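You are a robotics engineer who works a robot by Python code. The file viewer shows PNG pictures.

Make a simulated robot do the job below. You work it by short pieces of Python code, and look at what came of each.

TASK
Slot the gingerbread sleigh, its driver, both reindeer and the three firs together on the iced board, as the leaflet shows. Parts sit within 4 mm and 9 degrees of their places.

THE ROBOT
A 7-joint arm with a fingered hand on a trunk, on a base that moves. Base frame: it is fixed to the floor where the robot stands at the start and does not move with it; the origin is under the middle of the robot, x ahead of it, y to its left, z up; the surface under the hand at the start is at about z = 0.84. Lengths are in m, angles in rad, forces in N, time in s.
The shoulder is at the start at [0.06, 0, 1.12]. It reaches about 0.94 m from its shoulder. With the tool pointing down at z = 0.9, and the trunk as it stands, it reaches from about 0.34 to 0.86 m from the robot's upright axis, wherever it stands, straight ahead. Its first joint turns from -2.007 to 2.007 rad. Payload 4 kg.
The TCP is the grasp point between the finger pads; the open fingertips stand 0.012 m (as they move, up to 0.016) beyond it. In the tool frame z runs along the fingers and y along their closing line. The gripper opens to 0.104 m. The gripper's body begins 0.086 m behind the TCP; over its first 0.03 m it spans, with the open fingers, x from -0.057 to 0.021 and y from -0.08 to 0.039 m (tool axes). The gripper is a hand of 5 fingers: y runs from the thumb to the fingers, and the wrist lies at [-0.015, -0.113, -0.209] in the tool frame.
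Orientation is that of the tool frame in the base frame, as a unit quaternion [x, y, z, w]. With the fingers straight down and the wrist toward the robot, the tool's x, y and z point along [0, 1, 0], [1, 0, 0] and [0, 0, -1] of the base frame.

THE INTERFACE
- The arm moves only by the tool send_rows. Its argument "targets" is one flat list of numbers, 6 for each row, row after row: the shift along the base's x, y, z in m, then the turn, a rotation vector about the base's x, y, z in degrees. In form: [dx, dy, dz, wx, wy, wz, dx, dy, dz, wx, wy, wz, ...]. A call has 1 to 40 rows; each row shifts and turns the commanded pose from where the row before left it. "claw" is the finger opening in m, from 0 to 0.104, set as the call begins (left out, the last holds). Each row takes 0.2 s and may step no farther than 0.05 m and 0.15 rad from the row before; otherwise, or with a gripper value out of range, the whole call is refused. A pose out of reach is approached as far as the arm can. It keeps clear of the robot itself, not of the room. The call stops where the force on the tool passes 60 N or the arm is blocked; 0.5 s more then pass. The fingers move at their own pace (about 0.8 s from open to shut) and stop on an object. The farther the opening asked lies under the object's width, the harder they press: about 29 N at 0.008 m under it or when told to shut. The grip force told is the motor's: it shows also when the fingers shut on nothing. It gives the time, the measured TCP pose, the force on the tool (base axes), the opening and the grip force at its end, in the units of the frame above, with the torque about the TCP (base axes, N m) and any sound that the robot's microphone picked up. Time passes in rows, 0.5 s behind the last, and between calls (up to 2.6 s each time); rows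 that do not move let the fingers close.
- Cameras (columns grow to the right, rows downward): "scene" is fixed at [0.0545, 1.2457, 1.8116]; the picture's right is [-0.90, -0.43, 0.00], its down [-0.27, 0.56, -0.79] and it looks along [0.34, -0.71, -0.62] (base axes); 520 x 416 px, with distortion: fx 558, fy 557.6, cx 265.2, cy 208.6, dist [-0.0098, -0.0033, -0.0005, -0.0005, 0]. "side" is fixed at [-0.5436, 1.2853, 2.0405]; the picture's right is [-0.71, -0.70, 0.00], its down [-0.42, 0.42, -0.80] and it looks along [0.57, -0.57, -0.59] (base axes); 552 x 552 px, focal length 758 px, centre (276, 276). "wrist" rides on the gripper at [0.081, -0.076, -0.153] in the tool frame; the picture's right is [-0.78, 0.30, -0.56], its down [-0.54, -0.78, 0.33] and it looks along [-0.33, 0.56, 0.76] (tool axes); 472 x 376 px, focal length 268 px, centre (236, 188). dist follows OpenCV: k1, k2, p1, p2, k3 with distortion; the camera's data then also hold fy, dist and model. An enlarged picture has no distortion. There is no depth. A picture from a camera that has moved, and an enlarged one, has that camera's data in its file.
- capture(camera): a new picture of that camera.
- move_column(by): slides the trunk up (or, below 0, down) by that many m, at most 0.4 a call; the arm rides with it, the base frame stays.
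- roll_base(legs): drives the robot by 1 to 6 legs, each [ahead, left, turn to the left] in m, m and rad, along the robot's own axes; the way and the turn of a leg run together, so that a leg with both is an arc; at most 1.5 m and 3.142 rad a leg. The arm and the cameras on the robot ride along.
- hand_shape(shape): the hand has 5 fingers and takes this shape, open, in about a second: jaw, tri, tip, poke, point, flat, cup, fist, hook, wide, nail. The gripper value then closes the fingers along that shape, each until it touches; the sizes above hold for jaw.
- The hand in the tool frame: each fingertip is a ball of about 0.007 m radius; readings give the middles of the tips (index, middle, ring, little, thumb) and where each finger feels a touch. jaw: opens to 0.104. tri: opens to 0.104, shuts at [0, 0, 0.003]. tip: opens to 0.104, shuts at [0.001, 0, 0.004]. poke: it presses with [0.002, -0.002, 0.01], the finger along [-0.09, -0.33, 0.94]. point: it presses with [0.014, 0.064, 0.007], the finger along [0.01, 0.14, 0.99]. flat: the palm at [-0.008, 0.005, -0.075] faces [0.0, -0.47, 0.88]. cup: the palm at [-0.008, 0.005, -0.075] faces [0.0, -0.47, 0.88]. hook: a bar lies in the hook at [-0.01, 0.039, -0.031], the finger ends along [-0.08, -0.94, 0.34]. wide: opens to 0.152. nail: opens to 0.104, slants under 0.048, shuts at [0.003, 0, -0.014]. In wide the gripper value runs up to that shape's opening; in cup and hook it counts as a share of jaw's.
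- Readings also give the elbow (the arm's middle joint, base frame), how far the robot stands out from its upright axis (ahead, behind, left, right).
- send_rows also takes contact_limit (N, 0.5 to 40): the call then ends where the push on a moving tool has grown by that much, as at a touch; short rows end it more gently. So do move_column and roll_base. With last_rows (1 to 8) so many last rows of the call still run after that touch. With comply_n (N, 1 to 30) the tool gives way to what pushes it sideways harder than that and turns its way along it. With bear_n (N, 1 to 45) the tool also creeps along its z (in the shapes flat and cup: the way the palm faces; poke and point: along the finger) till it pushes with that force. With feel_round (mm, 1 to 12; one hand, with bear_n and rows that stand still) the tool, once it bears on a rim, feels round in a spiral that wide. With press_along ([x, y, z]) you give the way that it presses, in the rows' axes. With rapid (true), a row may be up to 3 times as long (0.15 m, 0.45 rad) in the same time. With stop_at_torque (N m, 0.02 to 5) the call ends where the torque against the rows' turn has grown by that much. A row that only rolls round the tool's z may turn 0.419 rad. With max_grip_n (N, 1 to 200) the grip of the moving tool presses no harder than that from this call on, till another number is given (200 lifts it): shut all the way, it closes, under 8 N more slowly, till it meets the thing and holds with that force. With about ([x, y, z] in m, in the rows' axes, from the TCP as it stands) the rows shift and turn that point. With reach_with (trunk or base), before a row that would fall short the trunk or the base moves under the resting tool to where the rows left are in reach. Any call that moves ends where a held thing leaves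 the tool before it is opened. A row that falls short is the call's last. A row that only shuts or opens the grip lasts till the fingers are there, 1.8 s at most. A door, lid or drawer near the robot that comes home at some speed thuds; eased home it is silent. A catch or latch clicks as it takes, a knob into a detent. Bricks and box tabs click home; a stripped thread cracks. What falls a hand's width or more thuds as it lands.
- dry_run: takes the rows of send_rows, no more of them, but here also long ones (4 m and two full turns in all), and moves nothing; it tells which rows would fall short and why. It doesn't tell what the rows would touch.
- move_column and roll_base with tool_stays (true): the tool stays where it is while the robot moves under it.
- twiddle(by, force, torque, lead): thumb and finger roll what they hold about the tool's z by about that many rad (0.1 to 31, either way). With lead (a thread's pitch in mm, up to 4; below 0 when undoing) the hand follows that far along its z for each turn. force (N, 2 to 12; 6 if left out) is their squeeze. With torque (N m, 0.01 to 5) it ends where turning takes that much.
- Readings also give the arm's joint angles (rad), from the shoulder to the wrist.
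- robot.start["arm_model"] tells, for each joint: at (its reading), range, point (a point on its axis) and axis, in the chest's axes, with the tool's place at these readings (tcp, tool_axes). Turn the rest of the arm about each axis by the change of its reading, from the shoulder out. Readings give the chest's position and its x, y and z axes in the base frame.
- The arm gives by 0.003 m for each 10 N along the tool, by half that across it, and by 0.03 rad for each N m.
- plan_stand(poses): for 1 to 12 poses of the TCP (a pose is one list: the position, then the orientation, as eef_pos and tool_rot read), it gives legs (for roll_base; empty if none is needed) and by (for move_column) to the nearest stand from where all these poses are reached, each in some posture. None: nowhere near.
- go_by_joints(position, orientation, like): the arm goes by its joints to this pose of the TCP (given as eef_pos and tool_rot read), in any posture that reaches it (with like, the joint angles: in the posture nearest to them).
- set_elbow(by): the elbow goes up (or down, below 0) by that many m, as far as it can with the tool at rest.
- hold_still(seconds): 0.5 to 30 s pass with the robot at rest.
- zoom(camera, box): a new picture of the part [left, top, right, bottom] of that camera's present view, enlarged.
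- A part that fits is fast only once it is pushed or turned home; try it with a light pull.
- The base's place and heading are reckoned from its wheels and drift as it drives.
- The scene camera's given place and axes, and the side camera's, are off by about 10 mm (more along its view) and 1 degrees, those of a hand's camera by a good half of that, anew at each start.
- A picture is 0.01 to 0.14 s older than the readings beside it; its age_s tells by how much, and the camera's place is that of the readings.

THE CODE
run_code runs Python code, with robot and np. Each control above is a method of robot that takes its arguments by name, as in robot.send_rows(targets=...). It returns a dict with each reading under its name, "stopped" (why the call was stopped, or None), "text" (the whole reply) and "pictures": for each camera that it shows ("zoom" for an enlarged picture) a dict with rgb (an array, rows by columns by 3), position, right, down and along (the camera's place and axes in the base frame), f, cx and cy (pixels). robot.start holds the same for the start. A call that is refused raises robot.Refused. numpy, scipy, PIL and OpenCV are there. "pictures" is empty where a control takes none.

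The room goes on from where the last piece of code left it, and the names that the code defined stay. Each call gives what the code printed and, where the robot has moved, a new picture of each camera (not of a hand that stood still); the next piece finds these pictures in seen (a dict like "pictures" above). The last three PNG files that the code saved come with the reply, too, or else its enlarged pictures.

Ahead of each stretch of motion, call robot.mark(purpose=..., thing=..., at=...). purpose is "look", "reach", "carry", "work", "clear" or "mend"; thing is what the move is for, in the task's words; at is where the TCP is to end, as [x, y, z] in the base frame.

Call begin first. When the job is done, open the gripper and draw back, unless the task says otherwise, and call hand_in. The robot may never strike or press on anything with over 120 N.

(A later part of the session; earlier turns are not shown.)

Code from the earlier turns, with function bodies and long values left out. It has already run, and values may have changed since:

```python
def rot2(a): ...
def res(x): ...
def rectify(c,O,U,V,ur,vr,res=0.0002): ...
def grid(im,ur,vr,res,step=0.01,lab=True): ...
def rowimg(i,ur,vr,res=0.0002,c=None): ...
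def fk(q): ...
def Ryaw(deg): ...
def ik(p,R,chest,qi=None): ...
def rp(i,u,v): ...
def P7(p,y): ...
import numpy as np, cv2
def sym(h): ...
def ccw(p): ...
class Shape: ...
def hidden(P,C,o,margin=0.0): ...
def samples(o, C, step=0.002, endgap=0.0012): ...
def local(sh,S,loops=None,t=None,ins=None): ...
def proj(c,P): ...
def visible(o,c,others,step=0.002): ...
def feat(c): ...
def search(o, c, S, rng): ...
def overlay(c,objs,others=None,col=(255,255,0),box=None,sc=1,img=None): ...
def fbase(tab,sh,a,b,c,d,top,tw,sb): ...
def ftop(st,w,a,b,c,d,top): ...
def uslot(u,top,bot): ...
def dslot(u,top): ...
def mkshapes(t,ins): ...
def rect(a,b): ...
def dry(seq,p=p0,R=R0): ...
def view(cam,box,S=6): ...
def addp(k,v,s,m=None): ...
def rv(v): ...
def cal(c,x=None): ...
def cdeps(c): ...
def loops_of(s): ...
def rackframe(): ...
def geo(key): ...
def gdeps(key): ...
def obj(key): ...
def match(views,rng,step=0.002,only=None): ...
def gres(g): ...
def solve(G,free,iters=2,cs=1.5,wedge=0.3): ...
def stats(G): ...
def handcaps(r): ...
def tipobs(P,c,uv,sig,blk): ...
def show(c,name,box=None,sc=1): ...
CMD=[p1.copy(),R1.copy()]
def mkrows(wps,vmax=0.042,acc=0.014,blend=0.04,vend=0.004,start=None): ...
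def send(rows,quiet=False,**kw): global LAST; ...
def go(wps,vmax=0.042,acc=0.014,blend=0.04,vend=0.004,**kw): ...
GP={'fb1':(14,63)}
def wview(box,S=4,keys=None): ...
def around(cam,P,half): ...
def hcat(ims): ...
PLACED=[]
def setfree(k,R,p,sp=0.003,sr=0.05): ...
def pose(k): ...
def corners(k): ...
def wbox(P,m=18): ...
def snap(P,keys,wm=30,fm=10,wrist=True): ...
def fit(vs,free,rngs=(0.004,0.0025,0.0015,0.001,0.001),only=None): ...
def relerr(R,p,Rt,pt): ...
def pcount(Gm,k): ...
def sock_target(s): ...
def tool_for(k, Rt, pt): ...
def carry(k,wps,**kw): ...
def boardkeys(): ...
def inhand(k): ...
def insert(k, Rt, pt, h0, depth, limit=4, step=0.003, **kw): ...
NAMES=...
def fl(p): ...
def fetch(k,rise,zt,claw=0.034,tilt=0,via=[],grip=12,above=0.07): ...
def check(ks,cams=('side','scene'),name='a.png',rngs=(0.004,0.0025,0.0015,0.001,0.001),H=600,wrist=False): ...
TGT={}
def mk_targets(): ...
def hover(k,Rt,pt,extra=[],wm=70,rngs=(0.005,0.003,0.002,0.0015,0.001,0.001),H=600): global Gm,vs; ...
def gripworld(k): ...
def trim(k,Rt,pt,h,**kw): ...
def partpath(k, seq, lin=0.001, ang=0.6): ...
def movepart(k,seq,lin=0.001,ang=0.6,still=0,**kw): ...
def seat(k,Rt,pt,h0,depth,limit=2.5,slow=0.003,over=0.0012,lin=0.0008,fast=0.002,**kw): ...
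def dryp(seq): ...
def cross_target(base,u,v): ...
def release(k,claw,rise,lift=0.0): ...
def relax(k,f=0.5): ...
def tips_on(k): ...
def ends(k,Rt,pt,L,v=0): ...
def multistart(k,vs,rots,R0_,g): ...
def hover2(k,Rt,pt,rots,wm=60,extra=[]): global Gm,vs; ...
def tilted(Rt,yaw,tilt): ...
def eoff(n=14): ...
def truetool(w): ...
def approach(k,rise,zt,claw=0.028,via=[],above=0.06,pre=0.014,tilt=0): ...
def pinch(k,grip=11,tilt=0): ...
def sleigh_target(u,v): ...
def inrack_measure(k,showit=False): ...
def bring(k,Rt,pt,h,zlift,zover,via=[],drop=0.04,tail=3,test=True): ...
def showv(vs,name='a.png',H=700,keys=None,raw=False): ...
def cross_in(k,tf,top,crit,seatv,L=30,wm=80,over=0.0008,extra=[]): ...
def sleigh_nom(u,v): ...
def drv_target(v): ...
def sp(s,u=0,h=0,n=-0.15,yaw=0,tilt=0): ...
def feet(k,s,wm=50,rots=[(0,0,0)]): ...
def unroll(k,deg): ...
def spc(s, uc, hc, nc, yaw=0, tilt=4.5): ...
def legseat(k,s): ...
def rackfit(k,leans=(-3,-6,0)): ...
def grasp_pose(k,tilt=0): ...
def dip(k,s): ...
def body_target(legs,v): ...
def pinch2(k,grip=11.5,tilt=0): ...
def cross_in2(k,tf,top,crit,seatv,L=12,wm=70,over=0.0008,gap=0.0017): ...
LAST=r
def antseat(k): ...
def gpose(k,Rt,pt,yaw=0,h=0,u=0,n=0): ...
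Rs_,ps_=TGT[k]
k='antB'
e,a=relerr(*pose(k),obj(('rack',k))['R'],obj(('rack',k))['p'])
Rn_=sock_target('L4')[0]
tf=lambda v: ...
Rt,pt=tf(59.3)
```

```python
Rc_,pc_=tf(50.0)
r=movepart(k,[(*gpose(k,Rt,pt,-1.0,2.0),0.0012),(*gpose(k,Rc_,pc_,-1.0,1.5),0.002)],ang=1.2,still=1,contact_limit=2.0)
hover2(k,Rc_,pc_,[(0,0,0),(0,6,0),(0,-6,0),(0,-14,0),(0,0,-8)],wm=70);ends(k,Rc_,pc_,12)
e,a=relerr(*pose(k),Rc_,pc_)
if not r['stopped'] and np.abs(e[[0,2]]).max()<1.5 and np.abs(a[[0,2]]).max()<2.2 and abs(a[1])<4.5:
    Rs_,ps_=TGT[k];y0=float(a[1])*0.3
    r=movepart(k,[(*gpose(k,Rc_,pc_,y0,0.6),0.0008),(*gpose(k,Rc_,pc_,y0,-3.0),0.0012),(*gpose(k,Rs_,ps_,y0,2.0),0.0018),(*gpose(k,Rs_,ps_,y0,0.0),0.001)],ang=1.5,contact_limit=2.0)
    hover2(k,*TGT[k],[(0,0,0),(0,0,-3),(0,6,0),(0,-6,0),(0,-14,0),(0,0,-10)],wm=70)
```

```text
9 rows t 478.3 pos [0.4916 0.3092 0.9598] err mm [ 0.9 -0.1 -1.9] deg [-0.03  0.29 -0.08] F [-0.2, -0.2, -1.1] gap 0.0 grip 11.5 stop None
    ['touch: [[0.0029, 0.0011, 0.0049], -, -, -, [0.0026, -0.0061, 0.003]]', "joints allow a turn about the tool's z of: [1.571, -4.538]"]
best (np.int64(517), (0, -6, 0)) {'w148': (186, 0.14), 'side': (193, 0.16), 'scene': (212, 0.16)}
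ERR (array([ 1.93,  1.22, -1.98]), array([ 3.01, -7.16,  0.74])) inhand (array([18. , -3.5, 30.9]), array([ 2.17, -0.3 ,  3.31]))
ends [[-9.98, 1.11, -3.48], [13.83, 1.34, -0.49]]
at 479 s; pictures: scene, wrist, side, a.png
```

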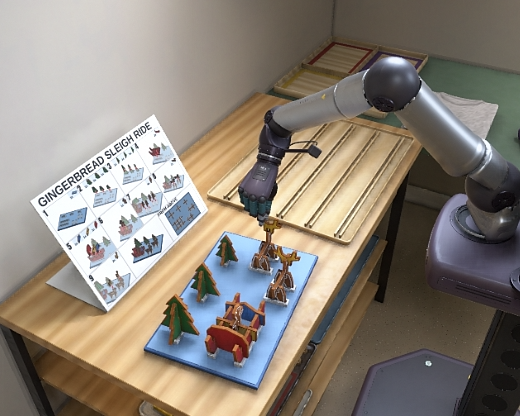

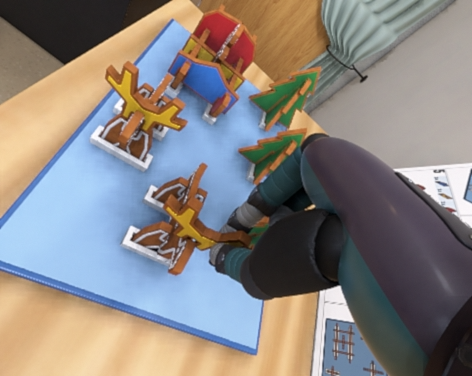

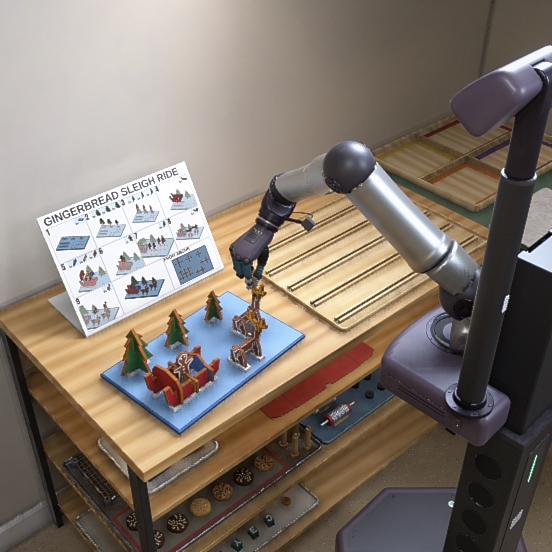

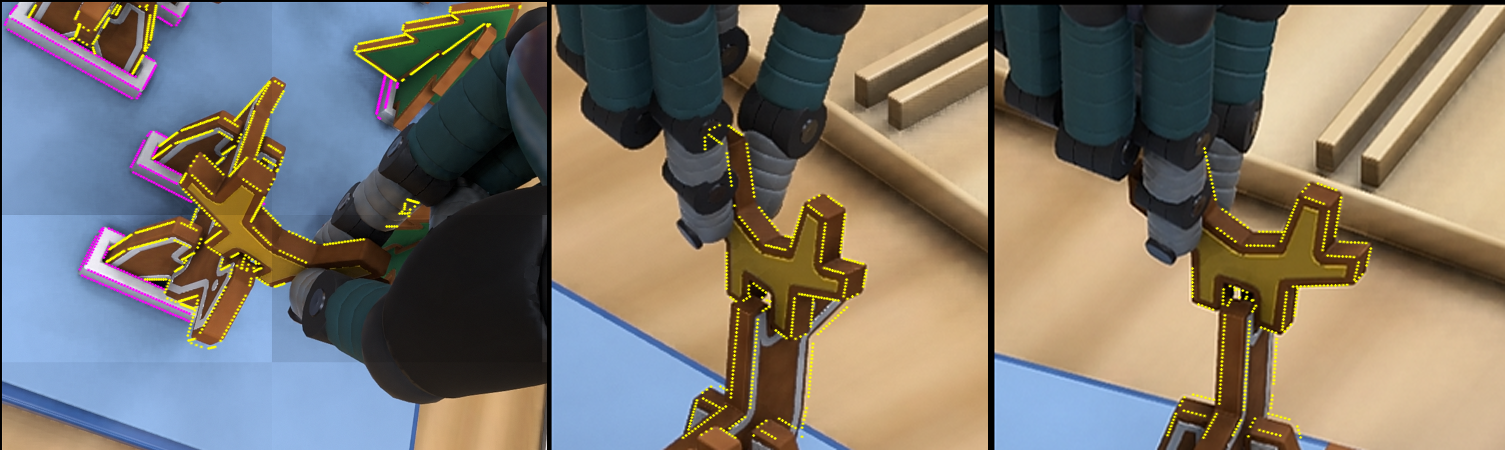

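```python
robot.mark(purpose='mend',thing='reindeer antlers',at=fl(CMD[0]-[0.0017,0,0.011]))
R,p=pose(k);g=gripworld(k);print('grip',np.round((g-pc_)@Rc_*1000,2))
Rn,pn=gpose(k,Rc_,pc_,-5.0,1.3,0.2,0.0);Rn=Rn@rv([np.radians(2.0),0,0]);gl=np.array([*GP[k],0])/1000
pn=pc_+Rc_@(gl+np.array([0.2,1.3,0.3])/1000)-Rn@gl
r=movepart(k,[(Rn,pn,0.0007)],ang=1.2,still=6)
hover2(k,Rc_,pc_,[(0,0,0),(0,6,0),(0,-6,0),(0,12,0)],wm=70);ends(k,Rc_,pc_,12)
```

```text
grip [17.88 27.14  1.41]
9 rows t 480.5 pos [0.4895 0.312  0.9595] err mm [ 0.1  1.5 -2.1] deg [ 0.06  0.41 -0.51] F [0.2, 0.2, 0.2] gap 0.0 grip 11.6 stop None
    ['mean force: [-0.26, -0.1, -0.09]', 'touch: [[0.0027, 0.0011, 0.0039], -, -, -, [0.0015, -0.0063, 0.0042]]', "joints allow a turn about the tool's z of: [1.571, -4.538]"]
best (np.int64(515), (0, 0, 0)) {'w149': (180, 0.12), 'side': (206, 0.19), 'scene': (208, 0.15)}
ERR (array([0.68, 1.41, 0.26]), array([1.4 , 2.76, 0.78])) inhand (array([17.6, -5.7, 30.6]), array([ 2.76, -0.72, -4.47]))
ends [[-11.31, 1.24, 0.83], [12.66, 1.58, -0.32]]
at 481 s; pictures: scene, wrist, side, a.png
```

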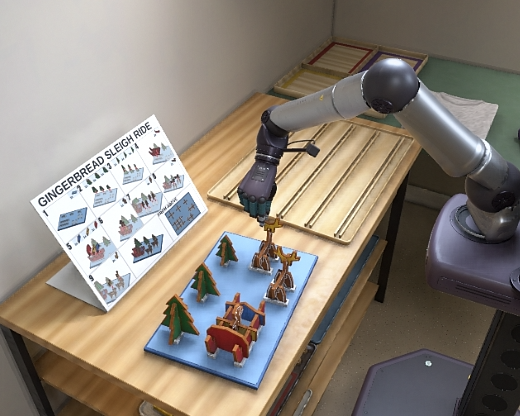

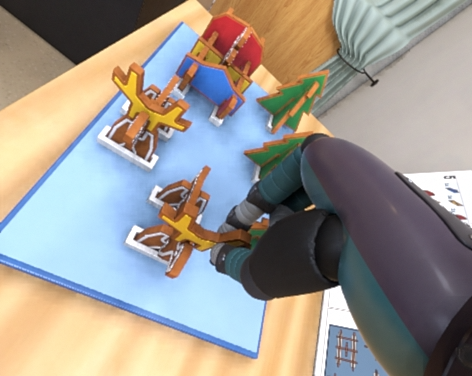

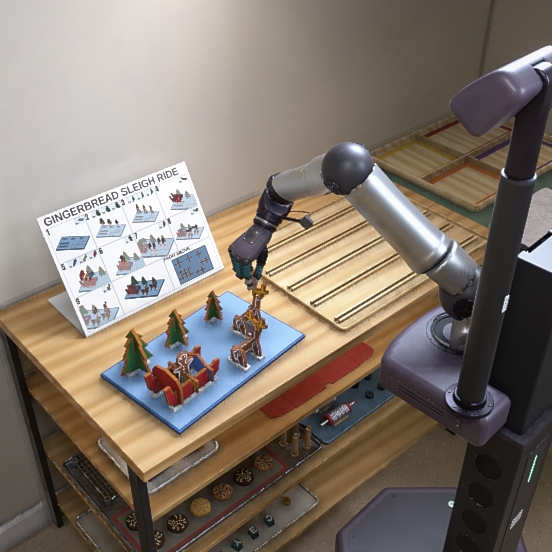

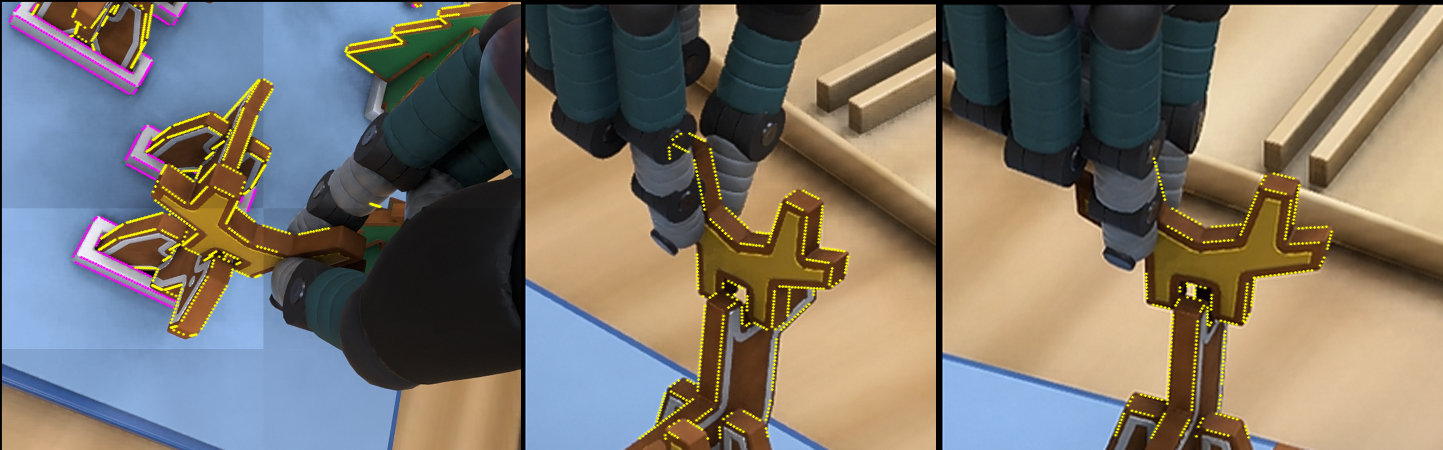

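```python
Rs_,ps_=TGT[k]
robot.mark(purpose='carry',thing=NAMES[k],at=fl(CMD[0]-[0,0,0.011]))
r=movepart(k,[(*gpose(k,Rc_,pc_,1.8,0.2,0.2),0.0008),(*gpose(k,Rc_,pc_,1.3,-3.0,0.2),0.0012),(*gpose(k,Rs_,ps_,1.0,2.0,0.2),0.0018),(*gpose(k,Rs_,ps_,1.0,0.0,0.2),0.001)],ang=1.5,contact_limit=2.0)
hover2(k,*TGT[k],[(0,0,0),(0,0,-3),(0,6,0),(0,-6,0),(0,-14,0),(0,0,-10)],wm=70)
```

```text
10 rows t 482.8 pos [0.4894 0.3108 0.9475] err mm [-0.   0.1 -2.2] deg [-0.44  0.33 -0.33] F [0.3, 1.2, 0.4] gap 0.0 grip 11.5 stop None
    ['touch: [[0.0027, 0.0007, 0.0035], -, -, -, [0.0018, -0.0061, 0.0043]]', "joints allow a turn about the tool's z of: [1.571, -4.538]"]
best (np.int64(491), (0, 0, 0)) {'w150': (168, 0.11), 'side': (182, 0.19), 'scene': (206, 0.17)}
ERR (array([-0.9 ,  0.33,  0.15]), array([-0.32,  1.16, -1.41])) inhand (array([18.7, -5.7, 30.3]), array([ 3.13,  0.68, -4.59]))
at 483 s; pictures: scene, wrist, side, a.png
```

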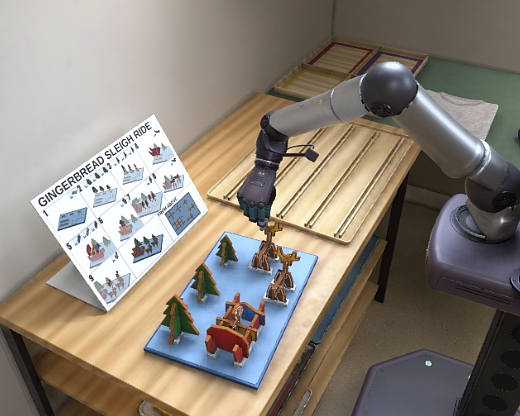

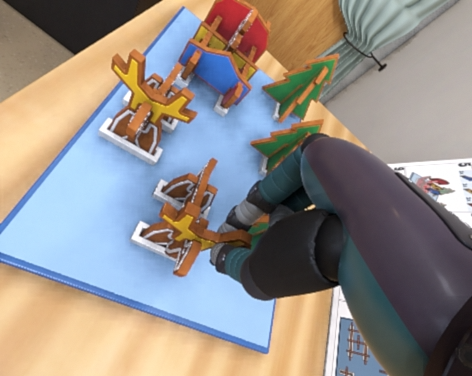

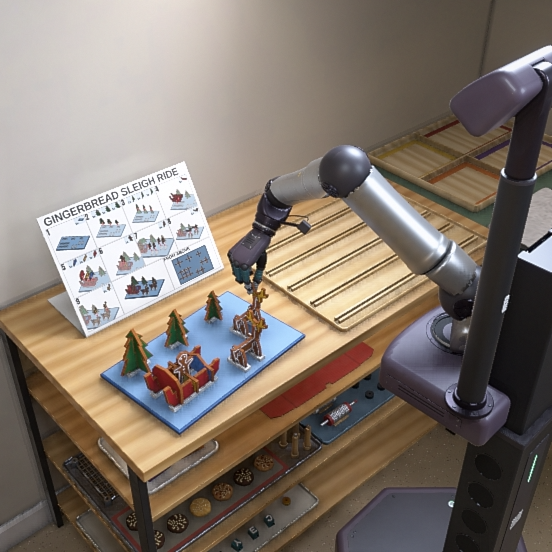

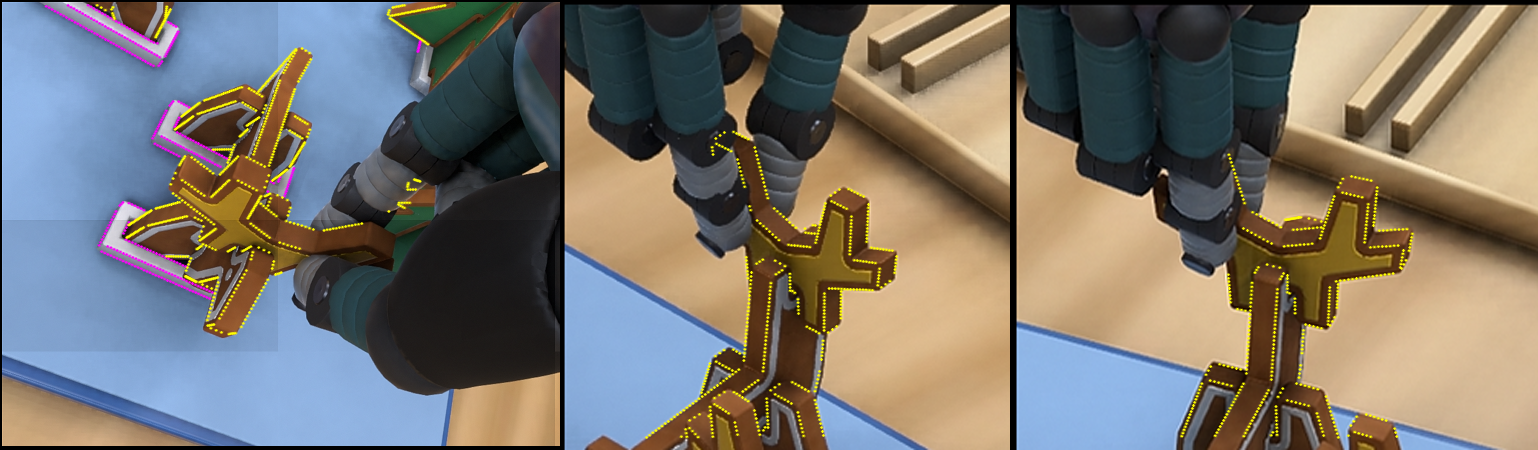

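```python
endp=np.array([0.40,0.14,1.08])
robot.mark(purpose='clear',thing=NAMES['antB'],at=fl(endp))
send([[0]*6],claw=0.022);PLACED.append('antB')
go([(CMD[0]+[0,0,0.09],CMD[1],0.04),(endp,CMD[1])],claw=0.03)
check(['legB','legA','bodyA','antA','legC','legD','bodyB','antB'],name='a.png')
check(['sideA','sideB','yel','blue','red','drv'],name='b.png')
print([k for k in ['fb1','fb2','fb3','ft1','ft2','ft3'] if k not in TGT])
check([k for k in ['fb1','fb2','fb3','ft1','ft2','ft3'] if k in TGT],name='c.png')
```

```text
1 rows t 484.6 pos [0.4895 0.3107 0.9474] err mm [ 0.1 -0.  -2.3] deg [-0.44  0.22 -0.33] F [-1.1, 0.0, 0.0] gap 0.0233 grip 0.0 stop None
    ['mean force: [0.15, 0.19, 0.11]', "joints allow a turn about the tool's z of: [1.571, -4.538]"]
10 rows t 487.1 pos [0.3998 0.1402 1.0768] err mm [-0.2  0.2 -3.2] deg [-0.33  0.33 -0.21] F [0.0, 0.1, 0.2] gap 0.0301 grip 0.0 stop None
    ["joints allow a turn about the tool's z of: [1.222, -4.189]"]
legB {'side': (106, 0.15), 'scene': (114, 0.24)} (array([ 0.05, -0.44, -0.51]), array([ 0.47,  0.21, -0.47]))
legA {'side': (96, 0.12), 'scene': (110, 0.17)} (array([-0.57, -0.66, -0.47]), array([ 0.44,  1.01, -0.37]))
bodyA {'side': (208, 0.14), 'scene': (108, 0.07)} (array([ 0.06, -0.13, -0.54]), array([ 0.35, -0.69, -0.13]))
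antA {'side': (255, 0.17), 'scene': (300, 0.16)} (array([ 0.14, -0.07, -0.71]), array([-0.01, -3.44, -0.12]))
legC {'side': (99, 0.15), 'scene': (110, 0.16)} (array([-1.11, -1.09, -0.74]), array([ 1.48, -0.54, -1.69]))
legD {'side': (51, 0.14), 'scene': (85, 0.1)} (array([ 0.27, -0.71, -0.31]), array([ 0.31,  0.54, -0.38]))
bodyB {'side': (178, 0.14), 'scene': (210, 0.1)} (array([-0.48,  0.57, -0.29]), array([ 0.13, -0.13, -0.24]))
antB {'side': (277, 0.16), 'scene': (309, 0.13)} (array([-0.7 ,  0.03, -0.37]), array([ 0.15, -1.86, -0.13]))
sideA {'side': (440, 0.08), 'scene': (345, 0.15)} (array([-0.46, -0.16, -0.39]), array([ 0.24,  0.1 , -0.01]))
sideB {'side': (288, 0.1), 'scene': (345, 0.11)} (array([ 0.48, -0.22, -0.81]), array([ 0.29, -0.14, -0.05]))
yel {'side': (230, 0.12), 'scene': (263, 0.1)} (array([ 0.49,  0.28, -0.28]), array([ 0.17, -0.57,  0.2 ]))
blue {'side': (204, 0.13), 'scene': (280, 0.09)} (array([0.22, 0.15, 0.16]), array([ 0.26, -0.97,  0.07]))
red {'side': (344, 0.11), 'scene': (369, 0.11)} (array([0.34, 0.43, 0.01]), array([ 0.12, -1.48,  0.28]))
drv {'side': (176, 0.14), 'scene': (152, 0.09)} (array([0.16, 1.55, 0.14]), array([0.34, 0.26, 0.04]))
[]
fb1 {'side': (456, 0.1), 'scene': (309, 0.12)} (array([ 0.04, -0.11, -0.47]), array([ 0.02,  0.61, -0.06]))
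fb2 {'side': (341, 0.1), 'scene': (157, 0.14)} (array([-0.19, -0.2 , -0.16]), array([-0.11,  0.31, -0.16]))
fb3 {'side': (232, 0.15), 'scene': (107, 0.14)} (array([ 0.32, -0.66, -0.42]), array([-0.01,  0.88, -0.12]))
ft1 {'side': (394, 0.12), 'scene': (532, 0.11)} (array([ 0.64,  0.19, -0.01]), array([-0.  ,  1.65,  0.05]))
ft2 {'side': (318, 0.12), 'scene': (425, 0.09)} (array([-0.19,  0.1 ,  0.14]), array([-0.09, -0.21,  0.08]))
ft3 {'side': (254, 0.12), 'scene': (338, 0.11)} (array([0.1 , 0.05, 0.09]), array([-0.18, -2.13,  0.21]))
at 487 s; pictures: scene, wrist, side, a.png, b.png, c.png
```

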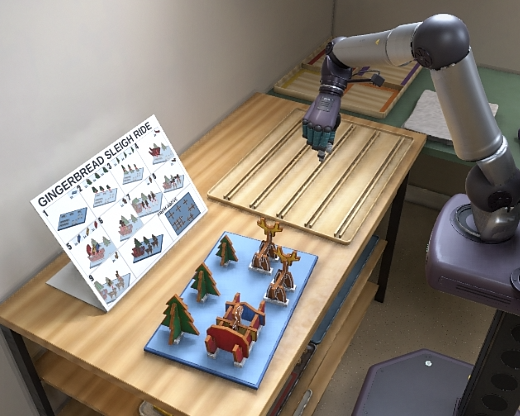

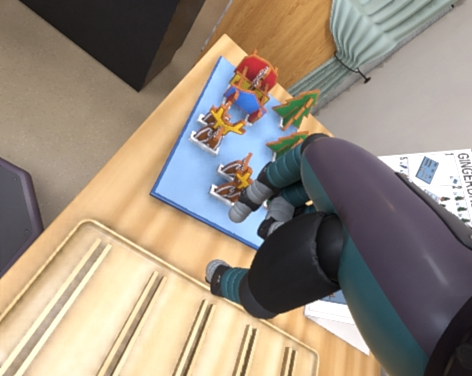

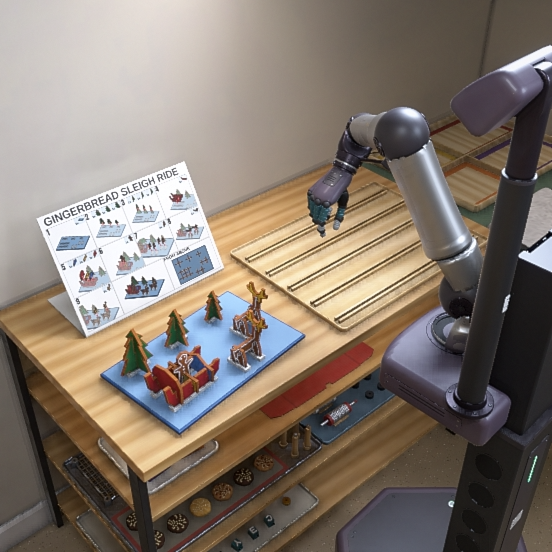

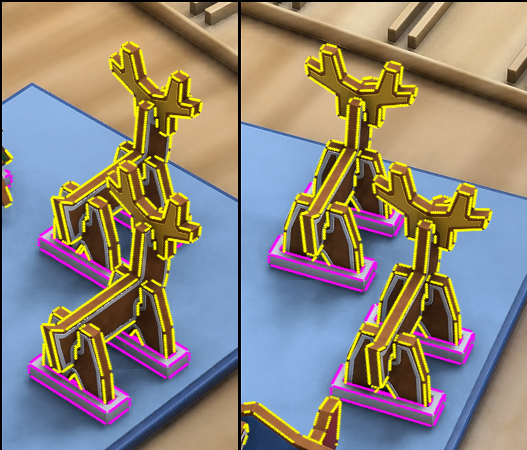

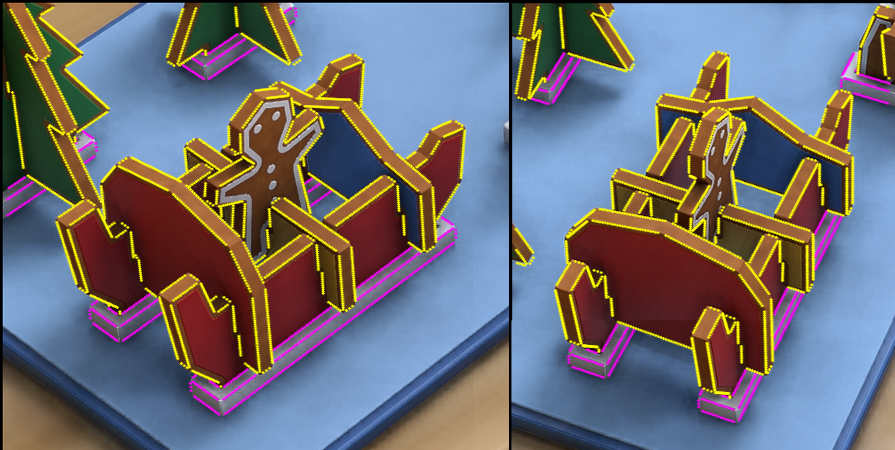

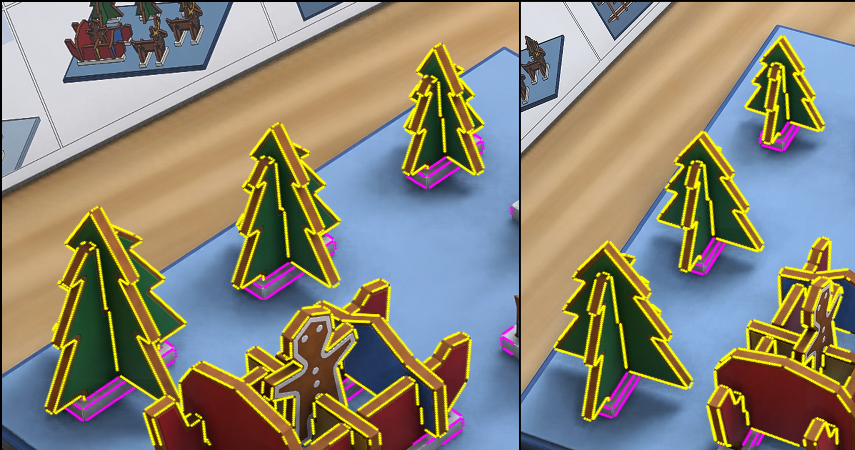

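```python
z=robot.zoom(camera='side',box=[95,270,310,440])
z=robot.zoom(camera='side',box=[45,160,230,340])
z=robot.zoom(camera='scene',box=[190,80,440,260])
```

```text
at 487 s; pictures: 1918_zoom.png, 1919_zoom.png, 1920_zoom.png
```

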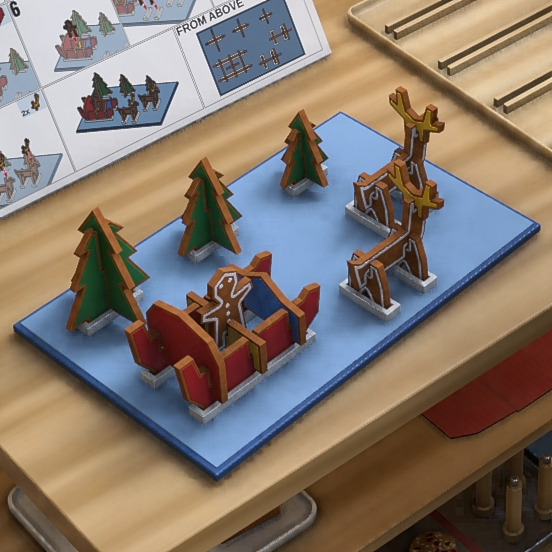

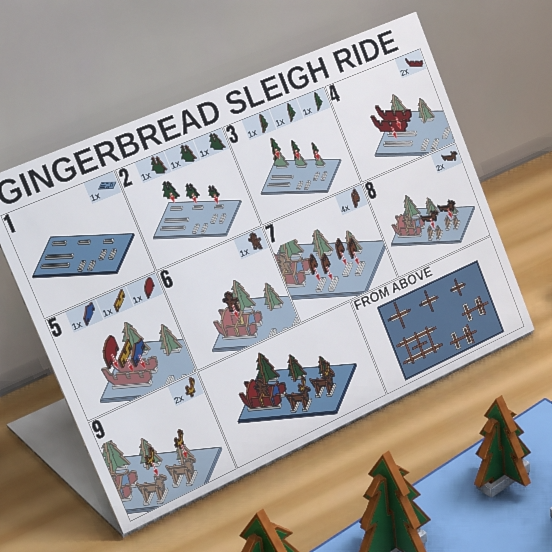

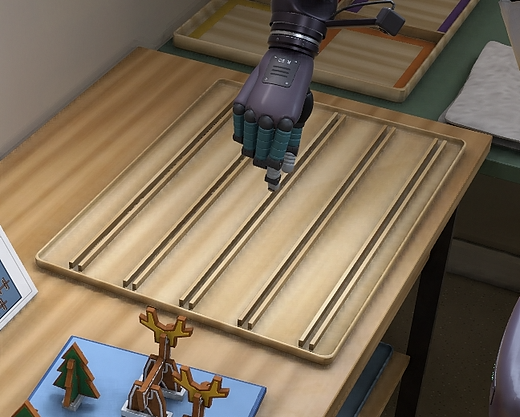

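Request:
hand_in()

```text
Handed in.
```

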